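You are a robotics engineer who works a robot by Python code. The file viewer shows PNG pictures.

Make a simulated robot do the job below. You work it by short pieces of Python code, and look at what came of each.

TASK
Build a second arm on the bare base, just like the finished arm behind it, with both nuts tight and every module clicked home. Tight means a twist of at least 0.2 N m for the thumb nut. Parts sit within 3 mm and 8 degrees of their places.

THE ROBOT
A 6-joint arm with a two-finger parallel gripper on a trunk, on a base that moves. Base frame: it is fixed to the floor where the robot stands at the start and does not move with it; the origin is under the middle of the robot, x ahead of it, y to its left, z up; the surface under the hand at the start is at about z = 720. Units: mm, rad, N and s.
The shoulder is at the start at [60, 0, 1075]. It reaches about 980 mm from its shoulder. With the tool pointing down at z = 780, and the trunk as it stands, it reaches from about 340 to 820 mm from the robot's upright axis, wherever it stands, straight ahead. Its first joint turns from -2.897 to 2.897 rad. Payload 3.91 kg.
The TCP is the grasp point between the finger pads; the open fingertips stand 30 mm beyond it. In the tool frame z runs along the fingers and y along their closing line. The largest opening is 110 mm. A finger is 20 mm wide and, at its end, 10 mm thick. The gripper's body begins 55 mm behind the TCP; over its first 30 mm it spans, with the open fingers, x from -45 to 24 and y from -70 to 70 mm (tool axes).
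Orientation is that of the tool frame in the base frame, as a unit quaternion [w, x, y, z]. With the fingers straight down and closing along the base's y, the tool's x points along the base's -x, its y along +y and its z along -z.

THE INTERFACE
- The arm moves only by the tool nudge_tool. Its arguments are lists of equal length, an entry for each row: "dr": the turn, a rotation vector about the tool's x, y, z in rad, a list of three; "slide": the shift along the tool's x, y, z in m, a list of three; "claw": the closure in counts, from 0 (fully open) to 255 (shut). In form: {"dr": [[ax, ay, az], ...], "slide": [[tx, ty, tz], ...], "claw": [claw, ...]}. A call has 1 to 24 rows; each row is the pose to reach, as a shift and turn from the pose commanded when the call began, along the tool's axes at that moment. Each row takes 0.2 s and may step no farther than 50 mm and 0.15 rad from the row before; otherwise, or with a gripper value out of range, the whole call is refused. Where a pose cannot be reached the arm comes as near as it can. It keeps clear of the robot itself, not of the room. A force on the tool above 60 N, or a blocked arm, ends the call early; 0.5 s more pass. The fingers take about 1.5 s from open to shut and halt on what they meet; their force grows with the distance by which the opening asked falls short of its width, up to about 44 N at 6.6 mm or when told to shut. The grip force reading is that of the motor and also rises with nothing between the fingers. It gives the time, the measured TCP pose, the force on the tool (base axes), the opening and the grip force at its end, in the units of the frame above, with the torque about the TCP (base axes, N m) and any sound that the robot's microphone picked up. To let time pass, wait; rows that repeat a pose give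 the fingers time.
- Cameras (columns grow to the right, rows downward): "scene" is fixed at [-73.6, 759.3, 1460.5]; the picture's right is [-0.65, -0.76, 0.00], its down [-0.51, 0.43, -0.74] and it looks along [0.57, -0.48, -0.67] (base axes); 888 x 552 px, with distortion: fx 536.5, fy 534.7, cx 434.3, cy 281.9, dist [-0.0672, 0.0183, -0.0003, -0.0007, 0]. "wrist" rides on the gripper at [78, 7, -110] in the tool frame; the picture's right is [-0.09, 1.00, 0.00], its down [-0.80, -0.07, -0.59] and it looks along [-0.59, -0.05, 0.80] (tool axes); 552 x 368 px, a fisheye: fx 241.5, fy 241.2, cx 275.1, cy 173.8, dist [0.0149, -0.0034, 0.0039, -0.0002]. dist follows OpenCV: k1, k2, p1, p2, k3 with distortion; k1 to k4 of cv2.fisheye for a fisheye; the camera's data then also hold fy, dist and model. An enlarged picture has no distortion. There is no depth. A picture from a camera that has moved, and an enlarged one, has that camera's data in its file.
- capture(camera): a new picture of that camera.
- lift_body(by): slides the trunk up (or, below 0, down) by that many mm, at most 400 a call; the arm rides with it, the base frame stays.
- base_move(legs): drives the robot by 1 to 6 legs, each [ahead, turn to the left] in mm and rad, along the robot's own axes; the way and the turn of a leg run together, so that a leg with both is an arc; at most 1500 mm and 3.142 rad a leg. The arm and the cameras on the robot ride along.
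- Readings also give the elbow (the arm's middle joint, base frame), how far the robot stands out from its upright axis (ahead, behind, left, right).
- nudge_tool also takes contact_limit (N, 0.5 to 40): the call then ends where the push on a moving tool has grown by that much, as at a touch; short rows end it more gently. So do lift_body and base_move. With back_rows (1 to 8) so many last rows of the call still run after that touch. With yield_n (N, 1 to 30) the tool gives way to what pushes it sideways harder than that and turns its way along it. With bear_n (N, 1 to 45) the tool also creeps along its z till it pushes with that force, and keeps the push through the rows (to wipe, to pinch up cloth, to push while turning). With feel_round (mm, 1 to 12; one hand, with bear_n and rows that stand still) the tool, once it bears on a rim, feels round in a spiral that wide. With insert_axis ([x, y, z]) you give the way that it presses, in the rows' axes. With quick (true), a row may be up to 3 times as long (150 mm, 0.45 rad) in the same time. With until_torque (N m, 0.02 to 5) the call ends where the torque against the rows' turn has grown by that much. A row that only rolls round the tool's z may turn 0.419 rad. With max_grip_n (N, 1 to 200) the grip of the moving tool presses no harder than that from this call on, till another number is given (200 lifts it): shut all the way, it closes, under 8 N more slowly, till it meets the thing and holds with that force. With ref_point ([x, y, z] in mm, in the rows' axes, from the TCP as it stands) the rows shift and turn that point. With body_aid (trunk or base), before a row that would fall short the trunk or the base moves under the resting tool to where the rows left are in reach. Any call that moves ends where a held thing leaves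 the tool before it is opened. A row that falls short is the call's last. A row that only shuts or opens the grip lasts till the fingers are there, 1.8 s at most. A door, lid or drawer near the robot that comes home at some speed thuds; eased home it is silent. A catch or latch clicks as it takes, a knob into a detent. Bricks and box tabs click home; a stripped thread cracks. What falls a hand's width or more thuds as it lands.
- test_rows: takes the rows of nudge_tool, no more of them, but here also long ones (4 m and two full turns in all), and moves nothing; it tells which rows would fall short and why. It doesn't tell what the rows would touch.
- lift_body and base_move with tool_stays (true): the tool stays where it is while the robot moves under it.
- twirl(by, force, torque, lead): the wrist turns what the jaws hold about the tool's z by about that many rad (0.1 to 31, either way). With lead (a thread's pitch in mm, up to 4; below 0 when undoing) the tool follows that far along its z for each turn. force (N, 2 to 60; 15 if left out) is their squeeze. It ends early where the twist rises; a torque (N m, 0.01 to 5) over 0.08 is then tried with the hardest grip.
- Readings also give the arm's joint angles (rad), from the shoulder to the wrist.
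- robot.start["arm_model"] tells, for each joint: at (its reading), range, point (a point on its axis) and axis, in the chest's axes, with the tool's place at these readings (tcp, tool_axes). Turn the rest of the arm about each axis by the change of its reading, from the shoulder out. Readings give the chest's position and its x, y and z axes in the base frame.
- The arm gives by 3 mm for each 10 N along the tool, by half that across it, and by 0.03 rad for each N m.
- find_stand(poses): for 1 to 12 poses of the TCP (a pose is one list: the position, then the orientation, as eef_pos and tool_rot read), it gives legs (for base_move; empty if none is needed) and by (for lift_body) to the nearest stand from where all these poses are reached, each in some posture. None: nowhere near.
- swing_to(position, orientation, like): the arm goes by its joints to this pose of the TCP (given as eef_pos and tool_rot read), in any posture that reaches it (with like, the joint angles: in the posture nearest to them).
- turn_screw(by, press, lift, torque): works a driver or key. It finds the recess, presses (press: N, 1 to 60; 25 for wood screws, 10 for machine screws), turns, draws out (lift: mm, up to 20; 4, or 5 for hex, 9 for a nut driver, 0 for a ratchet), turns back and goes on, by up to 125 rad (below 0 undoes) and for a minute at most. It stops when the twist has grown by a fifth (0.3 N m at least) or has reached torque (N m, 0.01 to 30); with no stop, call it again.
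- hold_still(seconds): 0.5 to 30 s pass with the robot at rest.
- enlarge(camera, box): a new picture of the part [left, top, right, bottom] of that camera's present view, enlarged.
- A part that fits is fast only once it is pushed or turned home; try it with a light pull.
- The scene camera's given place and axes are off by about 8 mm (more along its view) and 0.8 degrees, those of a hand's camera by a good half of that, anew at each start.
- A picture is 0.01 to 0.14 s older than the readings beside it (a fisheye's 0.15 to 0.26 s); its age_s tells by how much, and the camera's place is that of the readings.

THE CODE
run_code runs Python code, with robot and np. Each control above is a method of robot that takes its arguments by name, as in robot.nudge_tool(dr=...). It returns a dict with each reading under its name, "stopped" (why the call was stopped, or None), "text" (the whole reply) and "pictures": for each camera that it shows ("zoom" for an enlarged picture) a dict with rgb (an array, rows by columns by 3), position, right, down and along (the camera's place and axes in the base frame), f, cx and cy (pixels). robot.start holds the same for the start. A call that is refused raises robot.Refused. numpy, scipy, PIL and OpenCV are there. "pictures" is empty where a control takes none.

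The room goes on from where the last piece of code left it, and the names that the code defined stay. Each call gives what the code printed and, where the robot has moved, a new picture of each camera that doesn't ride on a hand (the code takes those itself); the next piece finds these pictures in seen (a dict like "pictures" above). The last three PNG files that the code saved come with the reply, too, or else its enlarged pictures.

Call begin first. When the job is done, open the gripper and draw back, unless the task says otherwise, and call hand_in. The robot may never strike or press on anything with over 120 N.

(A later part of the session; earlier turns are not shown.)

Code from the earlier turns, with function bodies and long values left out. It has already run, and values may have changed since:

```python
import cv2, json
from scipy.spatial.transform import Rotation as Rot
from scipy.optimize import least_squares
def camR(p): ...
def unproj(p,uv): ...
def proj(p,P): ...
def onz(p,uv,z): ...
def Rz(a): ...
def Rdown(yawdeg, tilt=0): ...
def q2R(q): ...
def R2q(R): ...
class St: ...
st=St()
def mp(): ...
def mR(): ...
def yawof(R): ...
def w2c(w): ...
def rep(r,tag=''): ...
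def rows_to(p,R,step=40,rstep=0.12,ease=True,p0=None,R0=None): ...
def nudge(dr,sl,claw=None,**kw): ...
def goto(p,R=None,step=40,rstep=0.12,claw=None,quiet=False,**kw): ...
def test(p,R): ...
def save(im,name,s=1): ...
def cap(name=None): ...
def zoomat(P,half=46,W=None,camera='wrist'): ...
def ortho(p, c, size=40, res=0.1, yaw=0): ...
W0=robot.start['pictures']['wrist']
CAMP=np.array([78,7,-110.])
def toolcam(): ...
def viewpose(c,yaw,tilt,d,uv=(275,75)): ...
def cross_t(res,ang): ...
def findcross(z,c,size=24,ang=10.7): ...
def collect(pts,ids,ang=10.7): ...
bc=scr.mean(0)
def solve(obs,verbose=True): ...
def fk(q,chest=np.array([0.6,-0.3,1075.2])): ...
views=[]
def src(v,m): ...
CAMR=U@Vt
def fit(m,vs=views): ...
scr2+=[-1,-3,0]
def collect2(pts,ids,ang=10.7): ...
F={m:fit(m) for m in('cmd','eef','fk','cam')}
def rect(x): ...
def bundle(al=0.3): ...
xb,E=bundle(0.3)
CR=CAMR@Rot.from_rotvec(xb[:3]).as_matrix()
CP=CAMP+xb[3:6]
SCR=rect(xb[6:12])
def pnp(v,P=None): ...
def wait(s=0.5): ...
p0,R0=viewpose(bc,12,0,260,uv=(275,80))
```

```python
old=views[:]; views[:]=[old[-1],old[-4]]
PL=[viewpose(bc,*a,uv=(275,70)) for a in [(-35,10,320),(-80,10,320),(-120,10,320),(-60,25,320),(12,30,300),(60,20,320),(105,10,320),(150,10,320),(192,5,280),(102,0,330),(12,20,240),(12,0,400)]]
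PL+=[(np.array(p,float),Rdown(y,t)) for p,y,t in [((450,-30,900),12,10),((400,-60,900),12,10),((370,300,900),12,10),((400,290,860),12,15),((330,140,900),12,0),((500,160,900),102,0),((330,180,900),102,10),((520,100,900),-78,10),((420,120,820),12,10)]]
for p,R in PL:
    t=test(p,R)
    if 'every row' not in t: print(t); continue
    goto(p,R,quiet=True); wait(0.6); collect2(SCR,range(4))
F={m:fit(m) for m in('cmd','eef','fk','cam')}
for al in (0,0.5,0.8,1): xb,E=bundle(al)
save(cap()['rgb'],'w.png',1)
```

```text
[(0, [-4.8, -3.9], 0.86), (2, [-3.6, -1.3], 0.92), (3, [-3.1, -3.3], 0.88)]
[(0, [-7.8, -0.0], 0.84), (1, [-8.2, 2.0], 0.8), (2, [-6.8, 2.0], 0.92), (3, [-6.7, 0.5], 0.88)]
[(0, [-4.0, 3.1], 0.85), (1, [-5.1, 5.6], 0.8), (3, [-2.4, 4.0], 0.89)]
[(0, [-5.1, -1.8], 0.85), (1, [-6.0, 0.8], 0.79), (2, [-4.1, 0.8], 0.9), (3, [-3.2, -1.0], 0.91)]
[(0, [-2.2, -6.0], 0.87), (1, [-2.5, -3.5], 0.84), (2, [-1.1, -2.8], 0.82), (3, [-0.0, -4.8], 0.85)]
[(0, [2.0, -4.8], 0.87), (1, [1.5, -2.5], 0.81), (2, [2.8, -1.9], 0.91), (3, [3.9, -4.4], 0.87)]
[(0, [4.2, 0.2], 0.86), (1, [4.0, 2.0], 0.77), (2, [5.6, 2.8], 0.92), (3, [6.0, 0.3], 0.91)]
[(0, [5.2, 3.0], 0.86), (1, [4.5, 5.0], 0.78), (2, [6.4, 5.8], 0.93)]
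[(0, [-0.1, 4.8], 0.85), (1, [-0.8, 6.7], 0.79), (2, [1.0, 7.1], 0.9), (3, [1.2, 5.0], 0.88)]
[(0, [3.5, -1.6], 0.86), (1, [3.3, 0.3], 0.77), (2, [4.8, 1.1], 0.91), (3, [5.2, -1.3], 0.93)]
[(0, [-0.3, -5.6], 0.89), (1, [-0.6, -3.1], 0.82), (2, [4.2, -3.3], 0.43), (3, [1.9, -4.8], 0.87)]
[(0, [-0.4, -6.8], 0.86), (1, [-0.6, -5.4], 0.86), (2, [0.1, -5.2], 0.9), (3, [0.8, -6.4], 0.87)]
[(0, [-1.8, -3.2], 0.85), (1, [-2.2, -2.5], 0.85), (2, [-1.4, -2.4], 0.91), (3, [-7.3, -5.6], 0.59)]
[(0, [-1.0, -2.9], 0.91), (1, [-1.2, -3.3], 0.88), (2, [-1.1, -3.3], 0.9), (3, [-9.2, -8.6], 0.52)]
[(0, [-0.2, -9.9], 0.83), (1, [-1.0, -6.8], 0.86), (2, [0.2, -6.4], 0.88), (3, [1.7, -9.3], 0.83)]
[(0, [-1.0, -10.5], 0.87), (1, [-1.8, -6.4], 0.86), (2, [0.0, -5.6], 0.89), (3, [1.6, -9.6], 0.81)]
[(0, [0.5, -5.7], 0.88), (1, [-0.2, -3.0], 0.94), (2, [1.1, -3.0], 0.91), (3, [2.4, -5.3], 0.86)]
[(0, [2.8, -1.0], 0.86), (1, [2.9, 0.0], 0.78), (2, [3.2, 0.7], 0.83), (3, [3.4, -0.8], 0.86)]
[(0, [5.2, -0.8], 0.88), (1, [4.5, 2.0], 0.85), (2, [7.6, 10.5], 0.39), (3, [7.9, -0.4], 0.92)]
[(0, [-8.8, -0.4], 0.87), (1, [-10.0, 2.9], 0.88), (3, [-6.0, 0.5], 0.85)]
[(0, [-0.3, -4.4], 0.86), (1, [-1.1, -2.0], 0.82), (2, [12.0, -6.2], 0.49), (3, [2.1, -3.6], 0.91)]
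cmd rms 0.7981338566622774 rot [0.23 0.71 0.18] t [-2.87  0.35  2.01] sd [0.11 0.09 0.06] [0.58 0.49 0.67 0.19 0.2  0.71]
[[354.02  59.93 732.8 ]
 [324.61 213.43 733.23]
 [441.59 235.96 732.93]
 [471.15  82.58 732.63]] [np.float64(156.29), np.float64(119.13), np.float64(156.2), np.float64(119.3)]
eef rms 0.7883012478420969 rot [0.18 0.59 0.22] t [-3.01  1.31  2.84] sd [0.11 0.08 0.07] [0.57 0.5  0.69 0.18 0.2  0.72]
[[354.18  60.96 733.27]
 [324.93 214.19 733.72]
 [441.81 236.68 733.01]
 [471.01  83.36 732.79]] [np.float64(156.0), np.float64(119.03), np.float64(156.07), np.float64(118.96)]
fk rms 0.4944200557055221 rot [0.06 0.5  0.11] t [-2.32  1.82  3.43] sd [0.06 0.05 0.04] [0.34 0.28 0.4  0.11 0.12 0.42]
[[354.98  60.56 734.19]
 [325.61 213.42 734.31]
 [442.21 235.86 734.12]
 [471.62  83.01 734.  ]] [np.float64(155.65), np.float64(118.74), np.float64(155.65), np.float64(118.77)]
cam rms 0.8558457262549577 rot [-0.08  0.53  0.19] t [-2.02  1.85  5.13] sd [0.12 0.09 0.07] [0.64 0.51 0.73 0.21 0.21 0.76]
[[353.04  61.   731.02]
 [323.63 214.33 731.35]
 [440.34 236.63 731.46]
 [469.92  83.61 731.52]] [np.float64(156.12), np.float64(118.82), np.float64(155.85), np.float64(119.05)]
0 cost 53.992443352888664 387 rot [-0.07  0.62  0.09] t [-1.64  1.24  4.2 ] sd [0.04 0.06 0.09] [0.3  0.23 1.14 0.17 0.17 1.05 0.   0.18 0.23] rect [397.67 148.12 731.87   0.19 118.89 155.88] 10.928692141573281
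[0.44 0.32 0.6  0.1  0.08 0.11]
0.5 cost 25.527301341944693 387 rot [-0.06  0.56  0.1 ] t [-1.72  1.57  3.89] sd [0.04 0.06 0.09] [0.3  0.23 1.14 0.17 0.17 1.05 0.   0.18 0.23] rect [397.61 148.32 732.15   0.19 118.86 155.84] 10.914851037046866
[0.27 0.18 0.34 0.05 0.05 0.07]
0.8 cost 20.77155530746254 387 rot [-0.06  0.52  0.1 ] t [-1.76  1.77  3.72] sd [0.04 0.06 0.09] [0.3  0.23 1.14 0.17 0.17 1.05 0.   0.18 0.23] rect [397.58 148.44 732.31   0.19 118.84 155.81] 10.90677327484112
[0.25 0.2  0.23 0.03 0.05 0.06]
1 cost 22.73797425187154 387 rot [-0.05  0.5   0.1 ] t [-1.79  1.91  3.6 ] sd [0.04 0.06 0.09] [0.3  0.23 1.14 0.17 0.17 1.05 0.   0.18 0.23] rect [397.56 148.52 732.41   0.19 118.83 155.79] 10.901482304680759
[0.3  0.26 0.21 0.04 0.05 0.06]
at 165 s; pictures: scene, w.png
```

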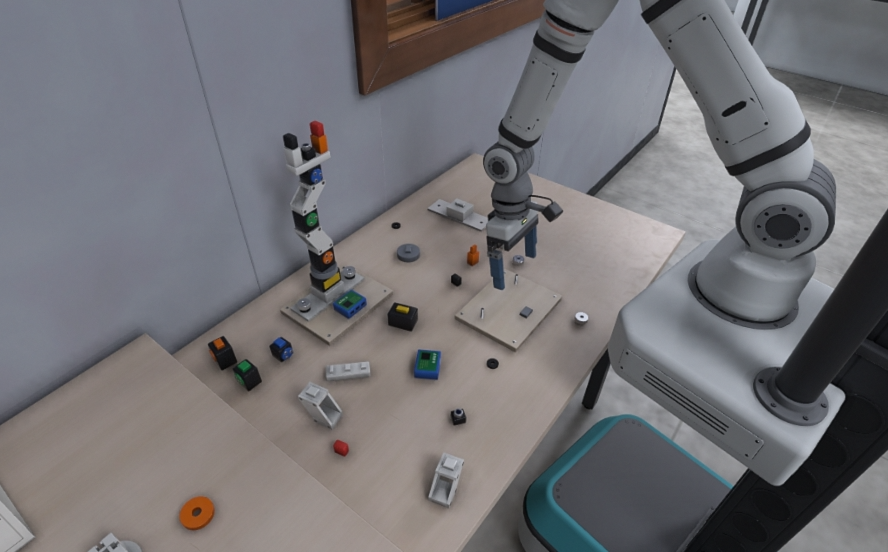

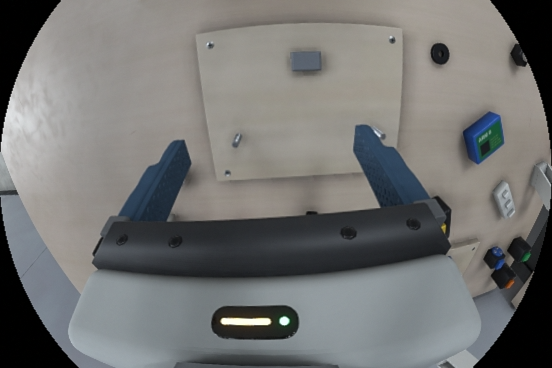

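```python
xb,E=bundle(0.85)
CR=CAMR@Rot.from_rotvec(xb[:3]).as_matrix(); CP=CAMP+xb[3:6]; SCR=rect(xb[6:12]); BYAW=np.degrees(xb[9]); BC=xb[6:9].copy()
print('eef-fk',np.mean([v['eef']-fk(v['q'])[0] for v in views],0),'cmd-fk',np.mean([v['cp']-fk(v['q'])[0] for v in views],0), 'rot eef-fk',np.degrees(np.mean([Rot.from_matrix(v['eR']@fk(v['q'])[1].T).as_rotvec() for v in views],0)))
print(np.array([v['chest'] for v in views]).std(0),np.array([v['chest'] for v in views]).mean(0))
def tp(r=None):
    r=st.last if r is None else r
    p,R=fk(r['joint angles'],chest=np.zeros(3))
    A=np.array(r['chest axes']).T; U,_,Vt=np.linalg.svd(A); A=U@Vt
    return A@(p-[1.0,-0.3,1.5])+np.array(r['chest position']),A@R
def fixcam(p,pose=None):
    P,R=tp() if pose is None else pose
    p=dict(p); p['position']=P+R@CP; p['right'],p['down'],p['along']=(R@CR).T; p['tcp']=P; p['tR']=R; return p
def intool(p): return fixcam(p,(np.zeros(3),np.eye(3)))
def cap(name=None):
    p=fixcam(robot.capture(camera='wrist')['pictures']['wrist'])
    if name: save(p['rgb'],name,2)
    return p
def wcam(): return fixcam(W0)
def zoomat(P,half=46,W=None):
    u,v=proj(wcam(),P)[0]
    b=[max(0,u-half),max(0,v-half),min(552,u+half),min(368,v+half)]
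    return fixcam(robot.enlarge(camera='wrist',box=[int(round(x)) for x in b])['pictures']['zoom'])
def T2B(pt): P,R=tp(); return P+R@np.array(pt,float)
def grip(w,n=1,**kw):
    r=nudge([[0,0,0]]*n,[[0,0,0]]*n,w2c(w),**kw); return r
def draw(p,segs,s=2,col=(0,255,0),img=None):
    im=cv2.resize(p['rgb'],None,fx=s,fy=s,interpolation=cv2.INTER_CUBIC) if img is None else img
    for seg in segs:
        uv=(proj(p,seg)+0.5)*s-0.5
        cv2.polylines(im,[np.round(uv*16).astype(np.int32)],False,col,1,cv2.LINE_AA,4)
    return im
goto((420,120,900),Rdown(12,0))
FZ=[]
for w in (70,30,0):
    grip(w); rep(wait(0.6)); ww=st.last['width']
    for sg in ((-1,1) if w>0 else (1,)):
        z=intool(zoomat(T2B((0,sg*ww/2,18)),35)); FZ.append((ww,sg,z))
ims=[]
for ww,sg,z in FZ:
    y=sg*ww/2
    ims.append(draw(z,[np.array([(10,y,0),(10,y,30),(-10,y,30),(-10,y,0)]),np.array([(10,y,30),(10,y+sg*10,30)])],1))
save(np.vstack([np.hstack(ims[:2]),np.hstack(ims[2:4])]),'a.png'); save(ims[4],'b.png',2)
```

```text
0.85 cost 20.877835386896496 387 rot [-0.05  0.52  0.1 ] t [-1.77  1.81  3.69] sd [0.04 0.06 0.09] [0.3  0.23 1.14 0.17 0.17 1.05 0.   0.18 0.23] rect [397.57 148.46 732.33   0.19 118.84 155.8 ] 10.905442747501302
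[0.26 0.22 0.22 0.03 0.05 0.06]
eef-fk [-0.61  0.41 -0.62] cmd-fk [-0.89  0.16 -1.41] rot eef-fk [-0.    0.03 -0.  ]
[0.06 0.04 0.  ] [   0.61   -0.27 1075.2 ]
goto t166 p [420.5 118.  900.5] yaw 11.93 z [ 0.24 -0.09] F [0.2, -0.6, -0.2] T [-0.03, 0.03, 0.04] w 110.1 g 0.1 stop None joints allow a turn about the tool's z of: [2.793, -3.142]
 t167 p [420.7 117.9 900.7] yaw 11.93 z [ 0.24 -0.09] F [-0.2, -0.1, 0.9] T [0.02, -0.02, 0.01] w 69.9 g 0.1 stop None mean force: [0.17, 0.25, 0.32]
 t169 p [420.8 117.9 900.5] yaw 11.93 z [ 0.24 -0.09] F [0.0, 0.9, -0.5] T [-0.01, 0.01, 0.01] w 29.9 g 0.1 stop None mean force: [0.12, -0.02, 0.24]
 t170 p [420.9 117.9 900.3] yaw 11.93 z [ 0.24 -0.09] F [0.6, 0.0, 0.2] T [-0.01, -0.01, -0.02] w 0.1 g 34.2 stop None mean force: [0.06, -0.33, -0.11]
at 171 s; pictures: scene, a.png, b.png
```

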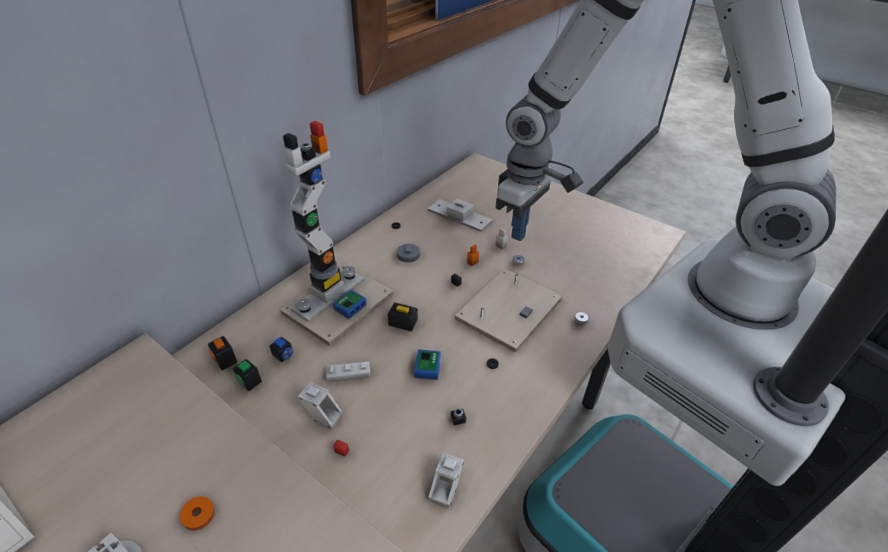

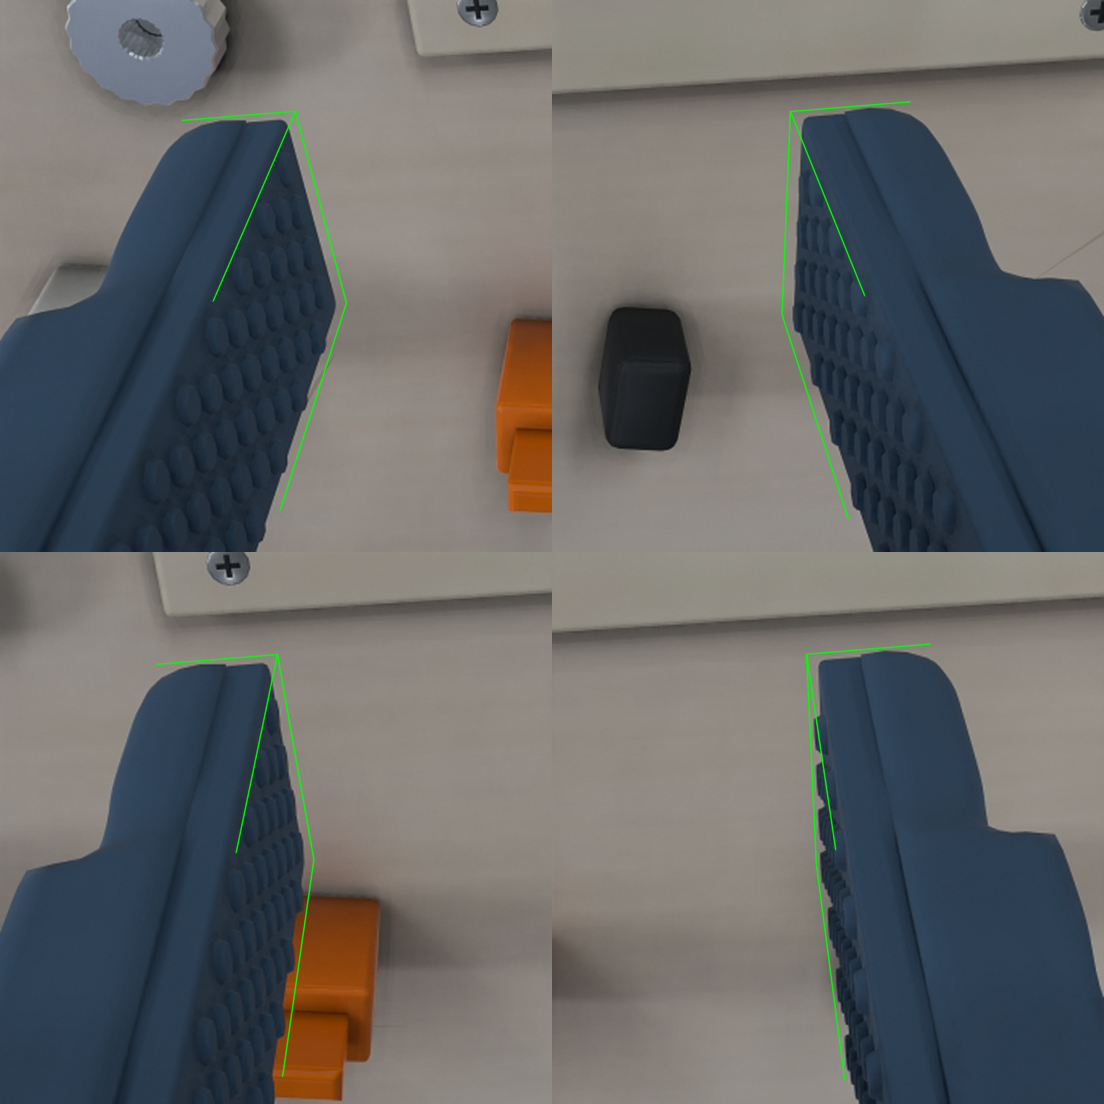

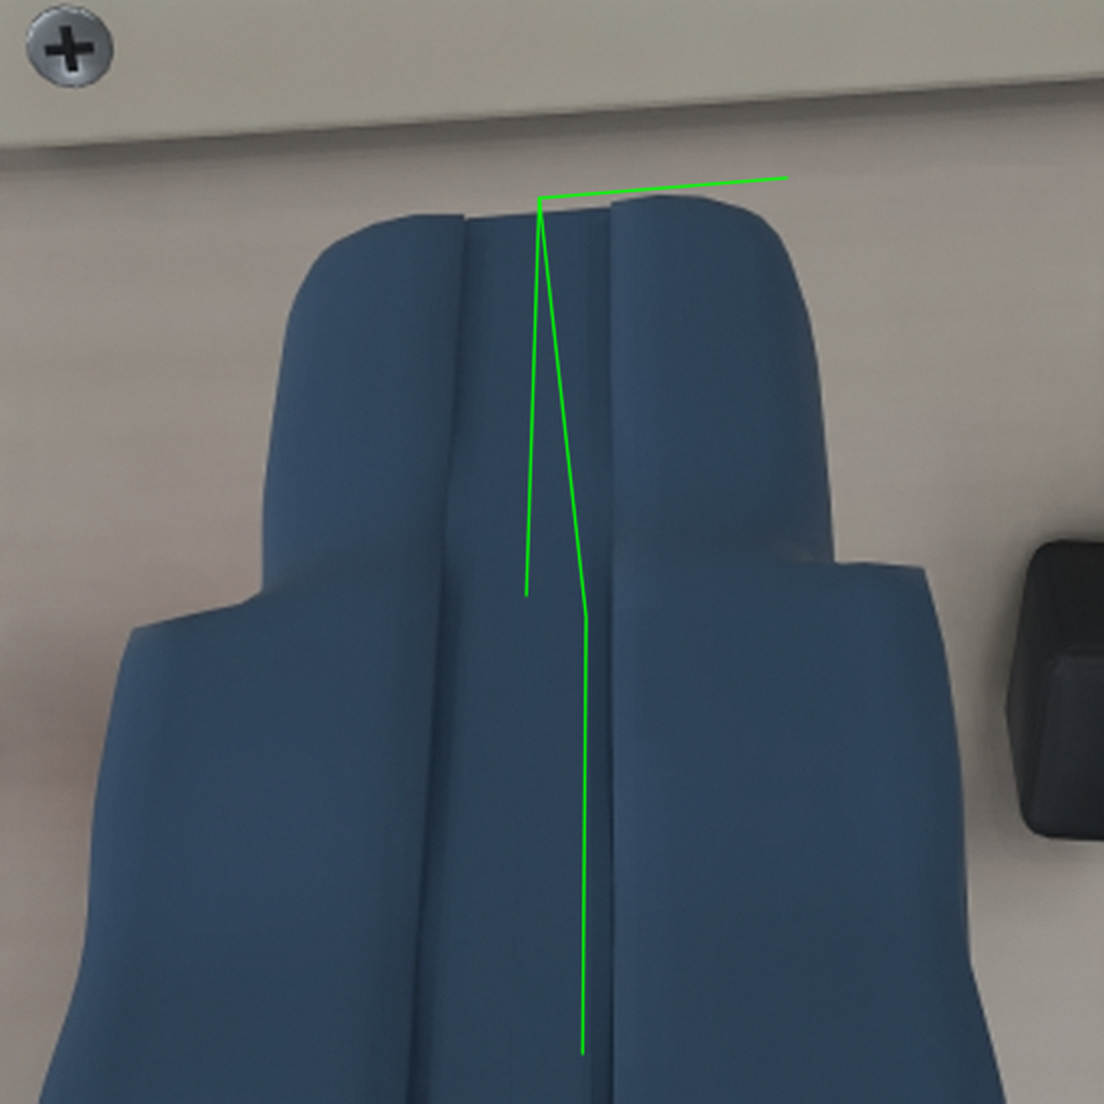

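```python
grip(110)
def zoombox(b): return fixcam(robot.enlarge(camera='wrist',box=b)['pictures']['zoom'])
def gridded(p,c,size,res,yaw=0,g=50,lab=True):
    o=np.ascontiguousarray(ortho(p,c,size,res,yaw)); n,m=o.shape[:2]
    sx,sy=(size,size) if np.isscalar(size) else size
    ox,oy=(c[0],c[1]) if (yaw==0 and lab=='abs') else (0,0)
    ov=o.copy()
    for x in np.arange(np.ceil((ox-sx/2)/g)*g,ox+sx/2,g):
        i=(n-1)/2-(x-ox)/res; cv2.line(ov,(0,int(round(i))),(m,int(round(i))),(0,255,255) if x else (255,0,255),1); cv2.putText(o,'%d'%x,(2,int(i)-2),0,.4,(255,255,0),1);cv2.putText(ov,'%d'%x,(2,int(i)-2),0,.4,(255,255,0),1)
    for y in np.arange(np.ceil((oy-sy/2)/g)*g,oy+sy/2,g):
        j=(m-1)/2-(y-oy)/res; cv2.line(ov,(int(round(j)),0),(int(round(j)),n),(0,255,255) if y else (255,0,255),1); cv2.putText(o,'%d'%y,(int(j)+2,12),0,.4,(255,255,0),1);cv2.putText(ov,'%d'%y,(int(j)+2,12),0,.4,(255,255,0),1)
    return cv2.addWeighted(o,.7,ov,.3,0)
def view(p,yaw,tilt):
    R=Rdown(yaw,tilt); t=test(p,R)
    assert 'every row' in t,t
    r=goto(p,R,quiet=True); assert not r['stopped']; wait(0.6)
view((640,70,1000),0,15)
OV1=zoombox([150,0,400,190])
save(gridded(OV1,(600,80,722),(420,420),0.4,lab='abs'),'a.png')
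view((430,180,1050),10,15)
view((370,440,1050),10,20)
OV2=zoombox([150,0,400,190])
save(gridded(OV2,(370,440,722),(480,420),0.45,lab='abs'),'b.png')
cap('w.png')
```

```text
at 181 s; pictures: scene, a.png, b.png, w.png
```

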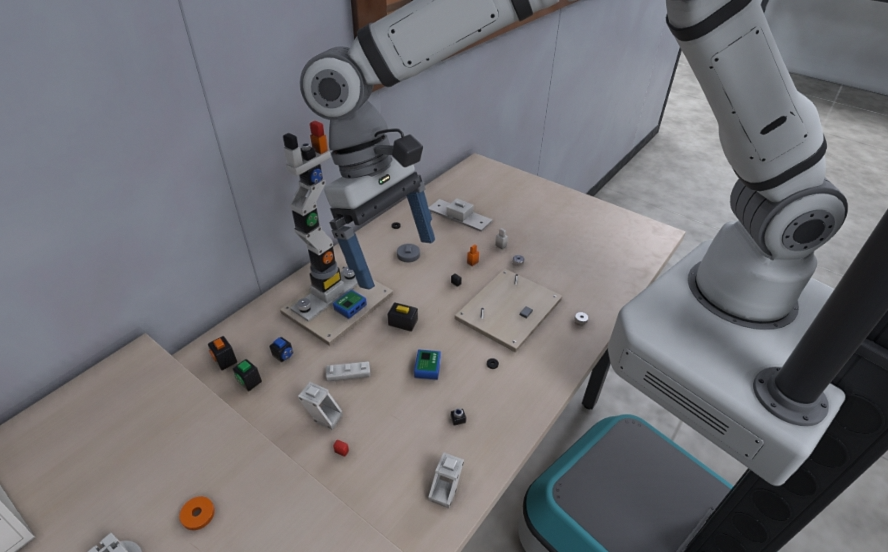

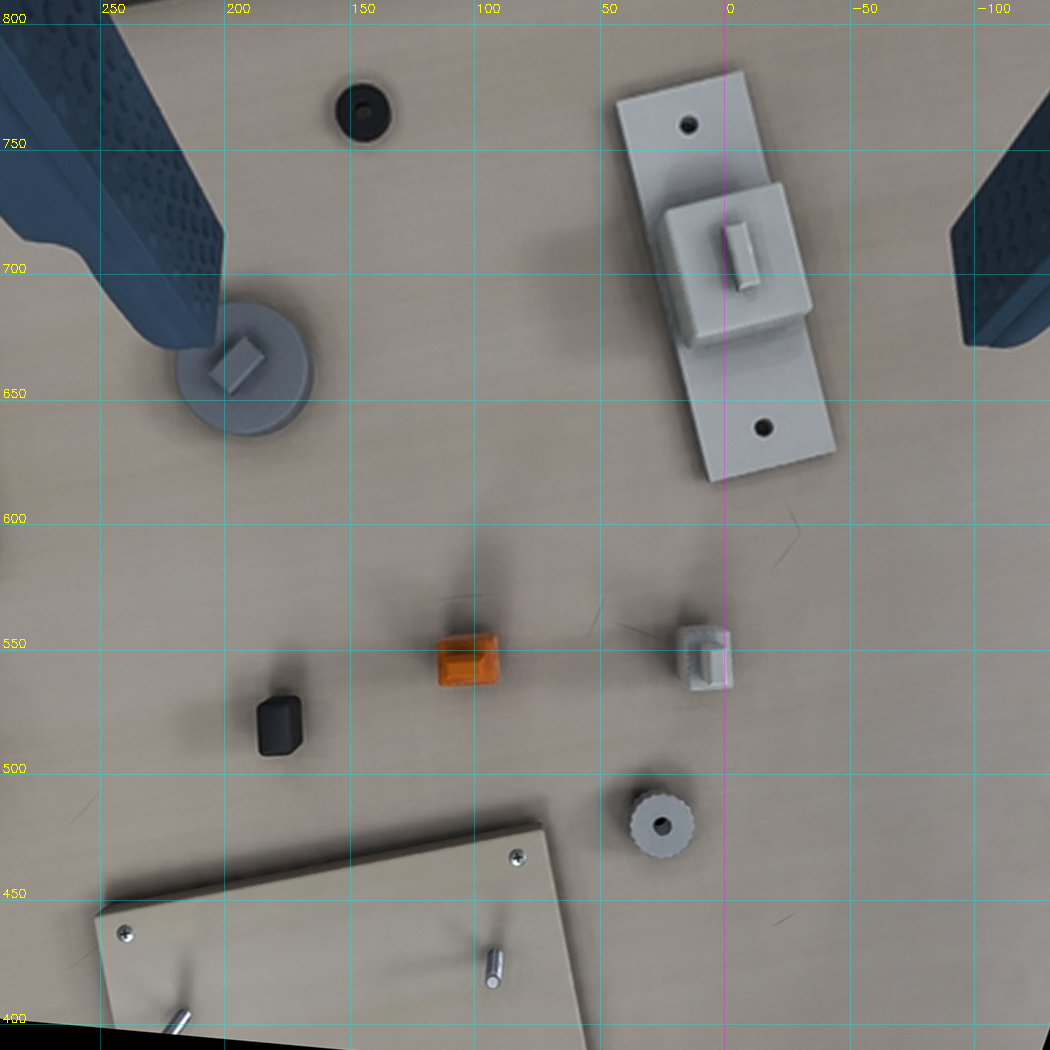

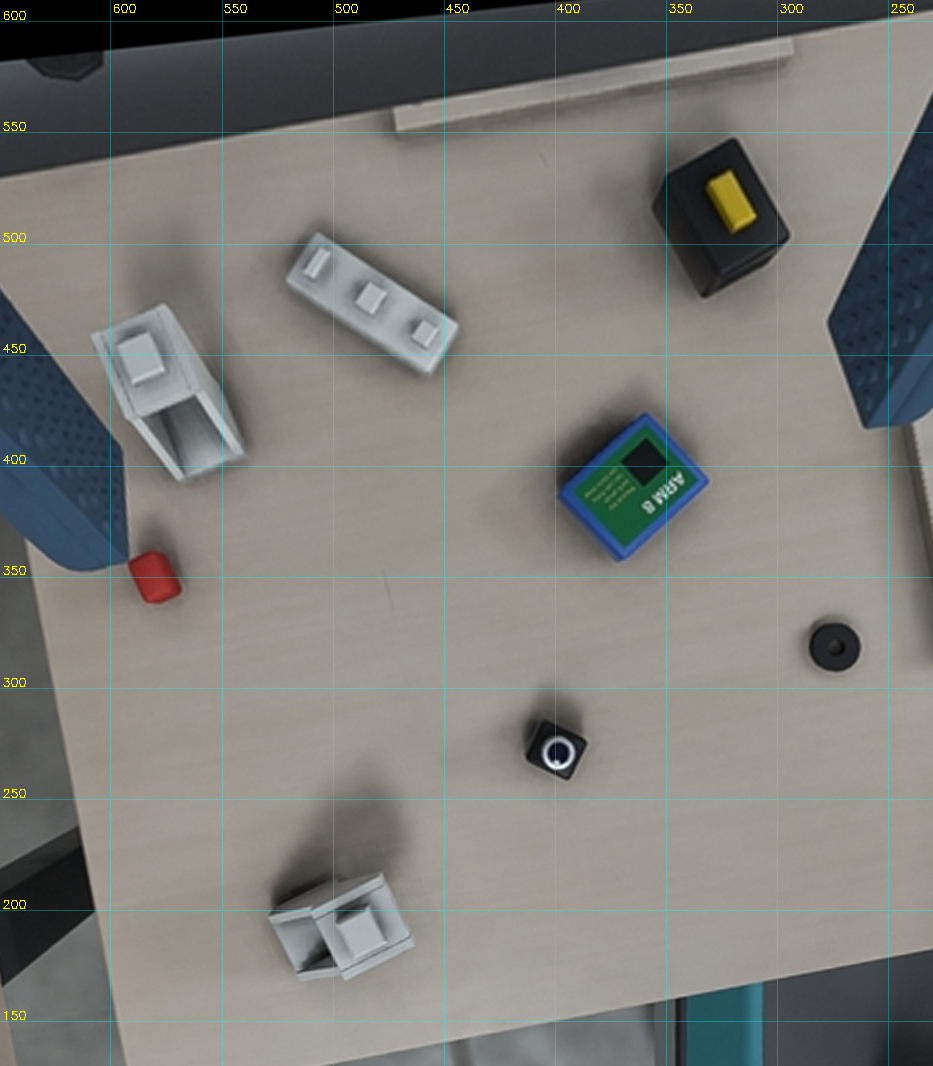

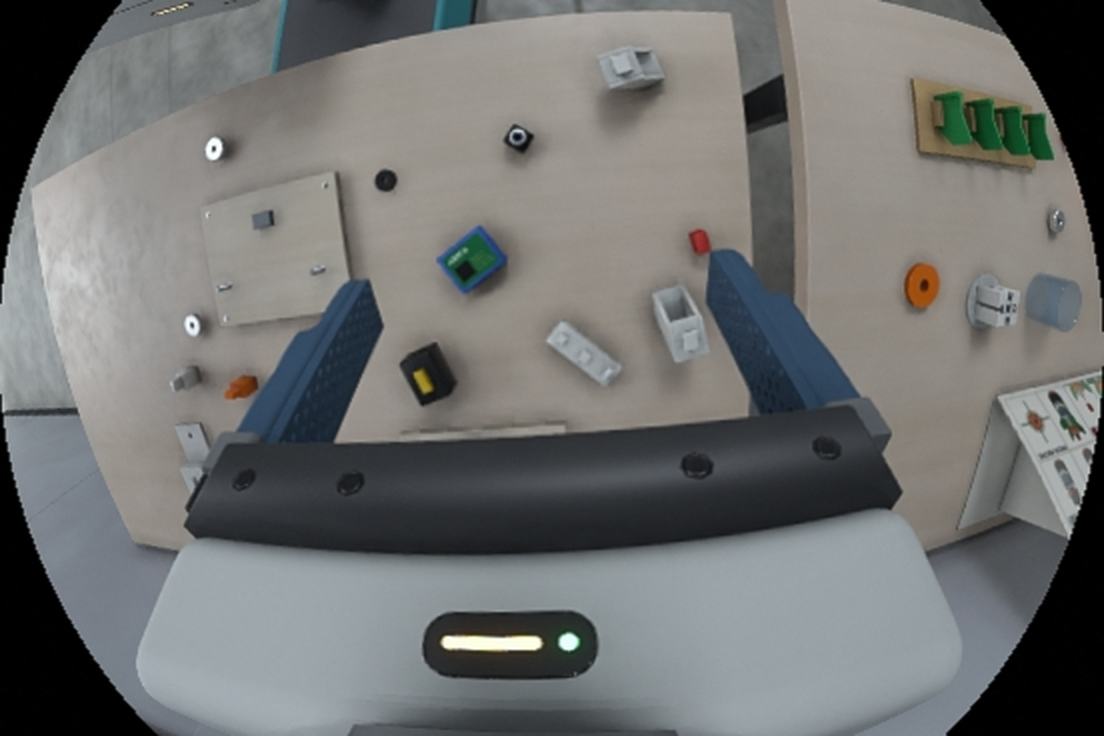

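```python
REF=np.array([650,405,0.])
RV=[]
for zc,tilt,d in [(1010,-55,330),(880,-50,340),(770,-30,340)]:
    p,R=viewpose(REF+[0,0,zc],11,tilt,d,uv=(275,90)); print(p,test(p,R))
p,R=viewpose(REF+[0,0,1010],11,-55,330,uv=(275,90))
goto(p,R); wait(0.6)
z1=zoomat(REF+[0,0,1010],55); RV.append(z1); save(z1['rgb'][::-1,::-1].copy(),'a.png',2); cap('w.png')
```

```text
[ 474.94  372.04 1115.11] every row is in reach
[ 475.55  372.41 1004.21] every row is in reach
[527.75 382.56 947.41] every row is in reach
goto t184 p [ 475.1  372.9 1115.5] yaw 11.19 z [46.    9.18] F [-0.1, -0.6, 0.3] T [0.0, 0.04, 0.01] w 109.6 g 0.1 stop None joints allow a turn about the tool's z of: [0.873, -5.061]
at 184 s; pictures: scene, a.png, w.png
```

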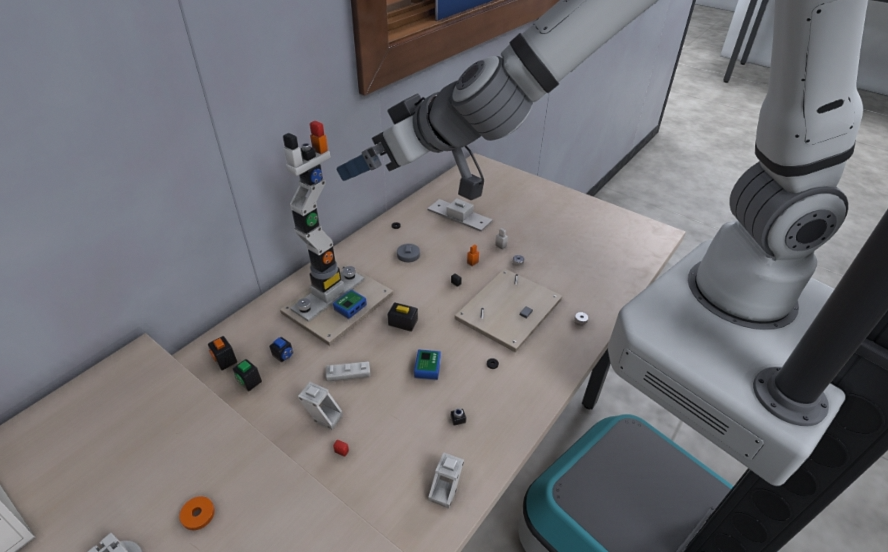

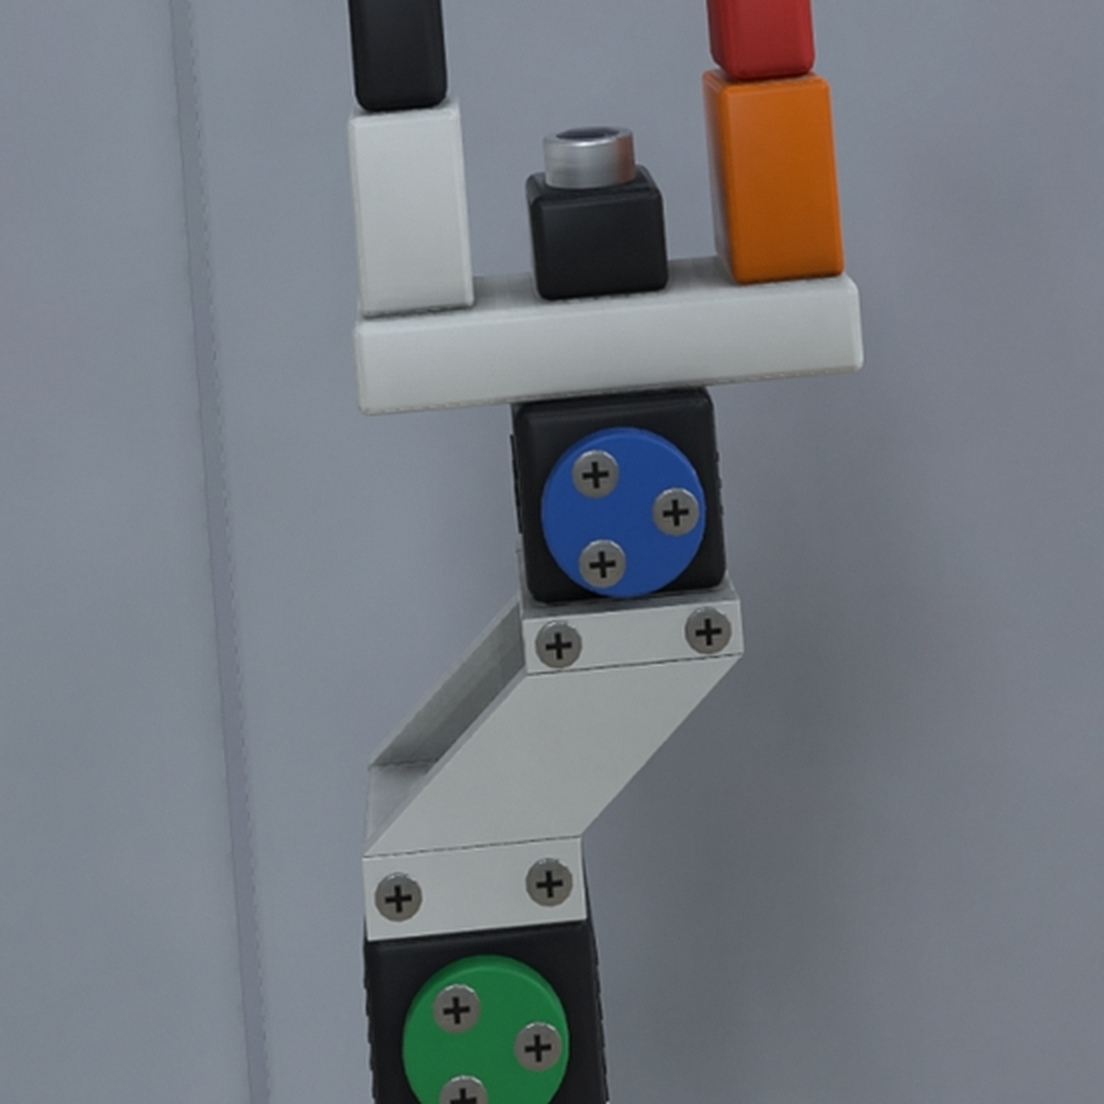

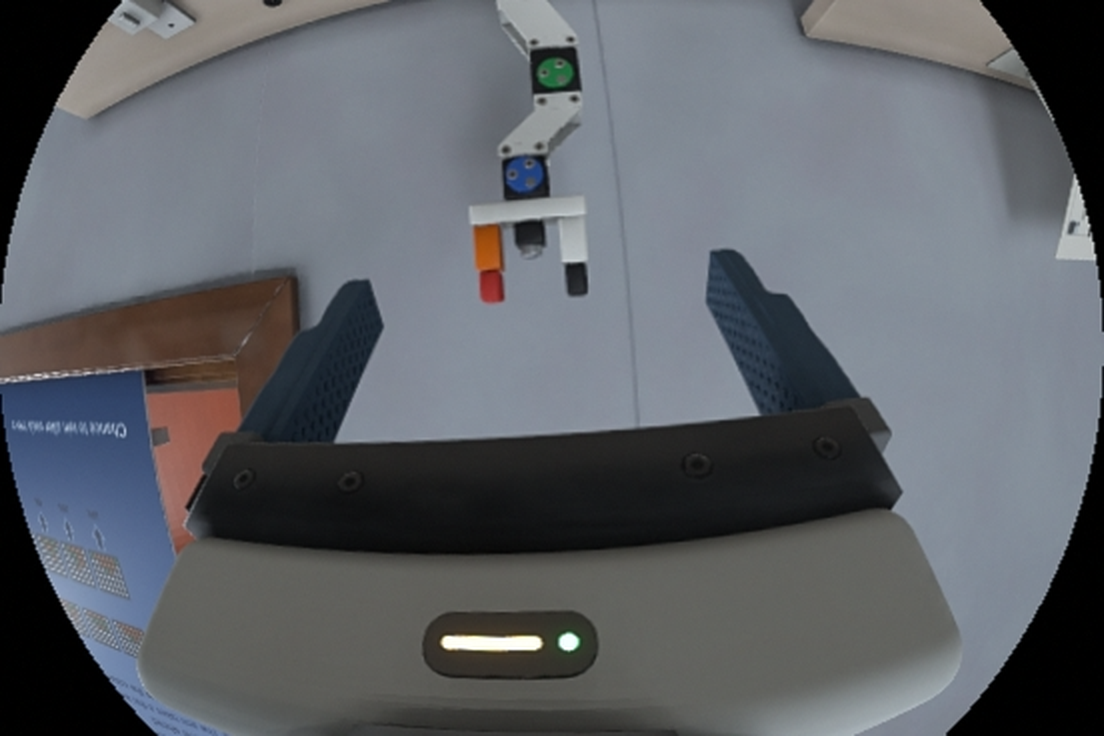

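```python
RV.append(zoomat(REF+[0,0,1060],46)); RV.append(zoomat(REF+[0,0,940],46))
p,R=viewpose(REF+[0,0,880],11,-50,340,uv=(275,90))
goto(p,R); wait(0.6)
for zc in (960,880,810): RV.append(zoomat(REF+[0,0,zc],46))
p,R=viewpose(REF+[-10,0,760],11,-25,350,uv=(275,90))
goto(p,R); wait(0.6)
RV.append(zoomat(REF+[-20,0,750],70)); RV.append(zoomat(REF+[0,0,820],46))
RW=cap()
fl=lambda z: z['rgb'][::-1,::-1].copy()
save(np.vstack([np.hstack([fl(RV[1]),fl(RV[3])]),np.hstack([fl(RV[4]),fl(RV[5])])]),'a.png')
save(fl(RV[6]),'b.png',2)
```

```text
goto t186 p [ 475.8  373.3 1006.1] yaw 11.08 z [43.16  8.54] F [-0.7, 0.5, -0.2] T [0.0, -0.05, 0.02] w 109.6 g 0.0 stop None joints allow a turn about the tool's z of: [0.524, -5.411]
goto t188 p [527.1 384.4 955.4] yaw 11.14 z [23.72  4.57] F [0.1, 0.1, 1.2] T [0.0, -0.03, 0.02] w 109.6 g 0.0 stop None joints allow a turn about the tool's z of: [1.92, -4.014]
at 189 s; pictures: scene, a.png, b.png
```

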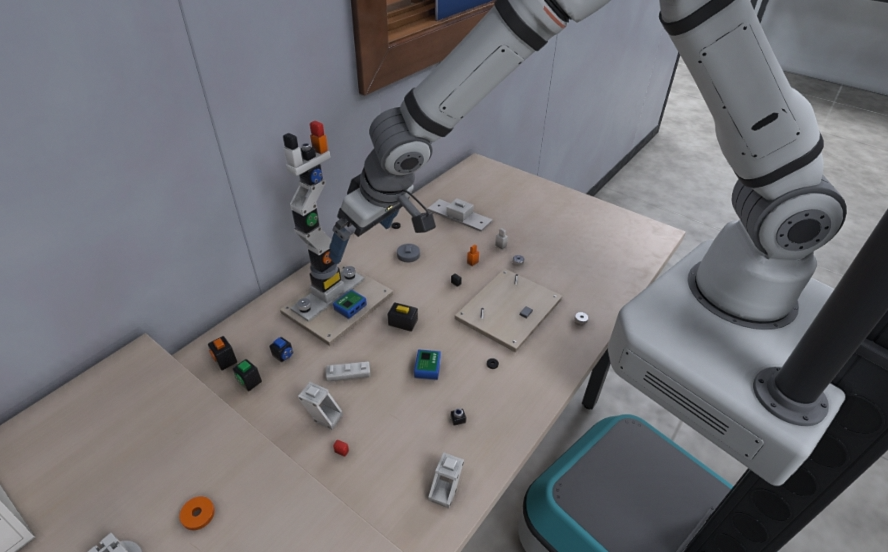

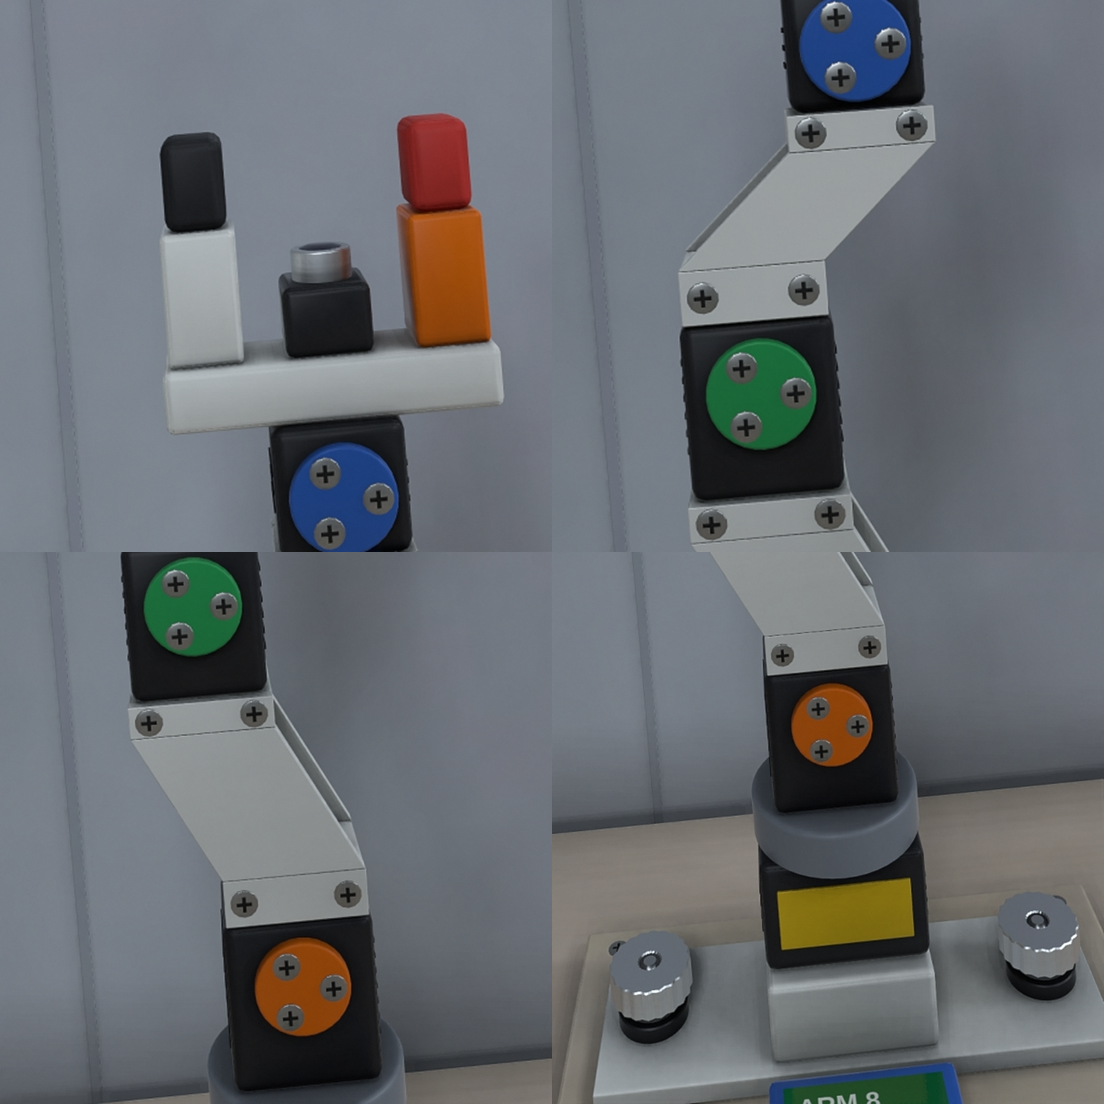

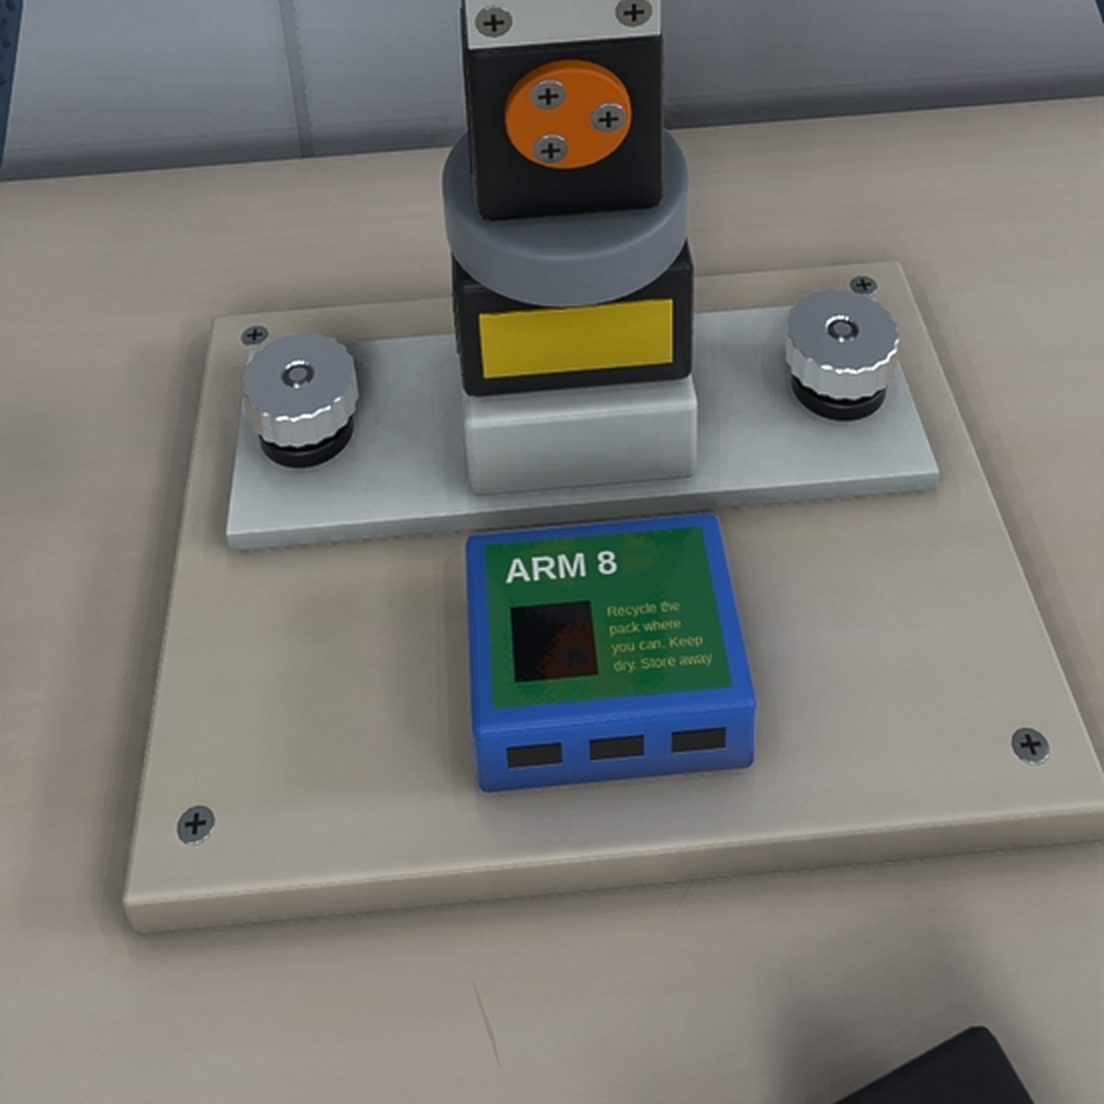

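```python
def unfl(uv,s=1): return 551-(np.array(uv,float)+0.5)/s+0.5
z=RV[6]; rs=onz(z,unfl([(1030,745),(195,824),(254,335),(863,285)],2),BC[2]); print(rs)
rs=np.array([findcross(z,s,12)[0] for s in rs]); print(rs,[np.linalg.norm(rs[i]-rs[(i+1)%4]) for i in range(4)])
RC=rs.mean(0); d=(rs[1]-rs[0]+rs[2]-rs[3]); RYAW=np.degrees(np.arctan2(-d[0],d[1])); print(RC,RYAW)
def tri(items):
    A=np.zeros((3,3)); b=np.zeros(3); L=[]
    for p,uv in items:
        d=unproj(p,uv)[0]; M=np.eye(3)-np.outer(d,d); A+=M; b+=M@p['position']; L.append((M,p['position']))
    P=np.linalg.solve(A,b); return P,max(np.linalg.norm(M@(P-c)) for M,c in L)
toR=lambda P: Rz(np.radians(RYAW)).T@(P-[RC[0],RC[1],0])
for nm,it in {'l2 top L':[(RV[0],unfl((559,646),2)),(RV[3],unfl((811-552,132)))],'l2 bot L':[(RV[0],unfl((399,898),2)),(RV[3],unfl((703-552,298)))],'l1 bot L':[(RV[4],unfl((244,904-552))),(RV[6],unfl((493,22),2))],'l1 bot R':[(RV[4],unfl((348,894-552))),(RV[6],unfl((633,12),2))],'stud L':[(RV[5],unfl((650-552,960-552))),(RV[6],unfl((297,374),2))],'stud R':[(RV[5],unfl((1038-552,919-552))),(RV[6],unfl((842,328),2))]}.items():
    P,e=tri(it); print(nm,toR(P),e)
def planeimg(p,o,ex,ey,rx,ry,res,g=10):
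    # ex: picture right, ey: picture up
    a=np.arange(rx[0],rx[1],res); b=np.arange(ry[1],ry[0],-res); A,B=np.meshgrid(a,b)
    P=np.array(o,float)+A[...,None]*ex+B[...,None]*ey
    uv=proj(p,P.reshape(-1,3)).reshape(*A.shape,2).astype(np.float32)
    im=cv2.remap(p['rgb'],uv[...,0],uv[...,1],cv2.INTER_CUBIC); ov=im.copy()
    if g:
        for x in np.arange(np.ceil(rx[0]/g)*g,rx[1],g):
            j=int(round((x-rx[0])/res)); cv2.line(ov,(j,0),(j,len(b)),(0,255,255),1)
        for y in np.arange(np.ceil(ry[0]/g)*g,ry[1],g):
            i=int(round((ry[1]-y)/res)); cv2.line(ov,(0,i),(len(a),i),(0,255,255),1)
        im=cv2.addWeighted(im,.75,ov,.25,0)
        for x in np.arange(np.ceil(rx[0]/g)*g,rx[1],g): cv2.putText(im,'%d'%x,(int((x-rx[0])/res)+1,10),0,.35,(255,255,0),1)
        for y in np.arange(np.ceil(ry[0]/g)*g,ry[1],g): cv2.putText(im,'%d'%y,(1,int((ry[1]-y)/res)-1),0,.35,(255,255,0),1)
    return im
```

```text
[[590.51 309.97 732.33]
 [560.99 462.81 732.33]
 [677.52 485.26 732.33]
 [707.01 332.47 732.33]]
[[590.71 309.93 732.33]
 [561.11 462.85 732.33]
 [677.72 485.3  732.33]
 [707.29 332.43 732.33]] [np.float64(155.76274329133352), np.float64(118.75366769106667), np.float64(155.70514072963684), np.float64(118.7295331755217)]
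[634.21 397.63 732.33] 10.952704035610397
l2 top L [  5.61   5.34 991.15] 0.60242698190319
l2 bot L [  6.54  31.17 957.01] 0.6938067542089056
l1 bot L [  5.07  13.49 860.06] 0.3759595608337728
l1 bot R [  3.76 -12.14 860.83] 0.26989063876446506
stud L [ 21.66  62.   757.64] 0.3712025359263645
stud R [ 20.81 -60.87 758.58] 0.22328133423573895
at 189 s; pictures: none, as the robot has not moved
```

```python
ex=Rz(np.radians(RYAW))@[0,-1,0]; ez=np.array([0,0,1.]); fw=Rz(np.radians(RYAW))@[1,0,0]
o=lambda x: np.array([RC[0],RC[1],0])+fw*x
a=planeimg(RV[1],o(9),ex,ez,(-50,60),(990,1100),0.2)
b=planeimg(RV[3],o(5),ex,ez,(-60,50),(895,1005),0.2)
c=planeimg(RV[4],o(5),ex,ez,(-60,50),(810,920),0.2)
d=planeimg(RV[5],o(2),ex,ez,(-55,55),(725,835),0.2)
save(np.vstack([np.hstack([a,b]),np.hstack([c,d])]),'a.png')
```

```text
at 189 s; pictures: a.png
```

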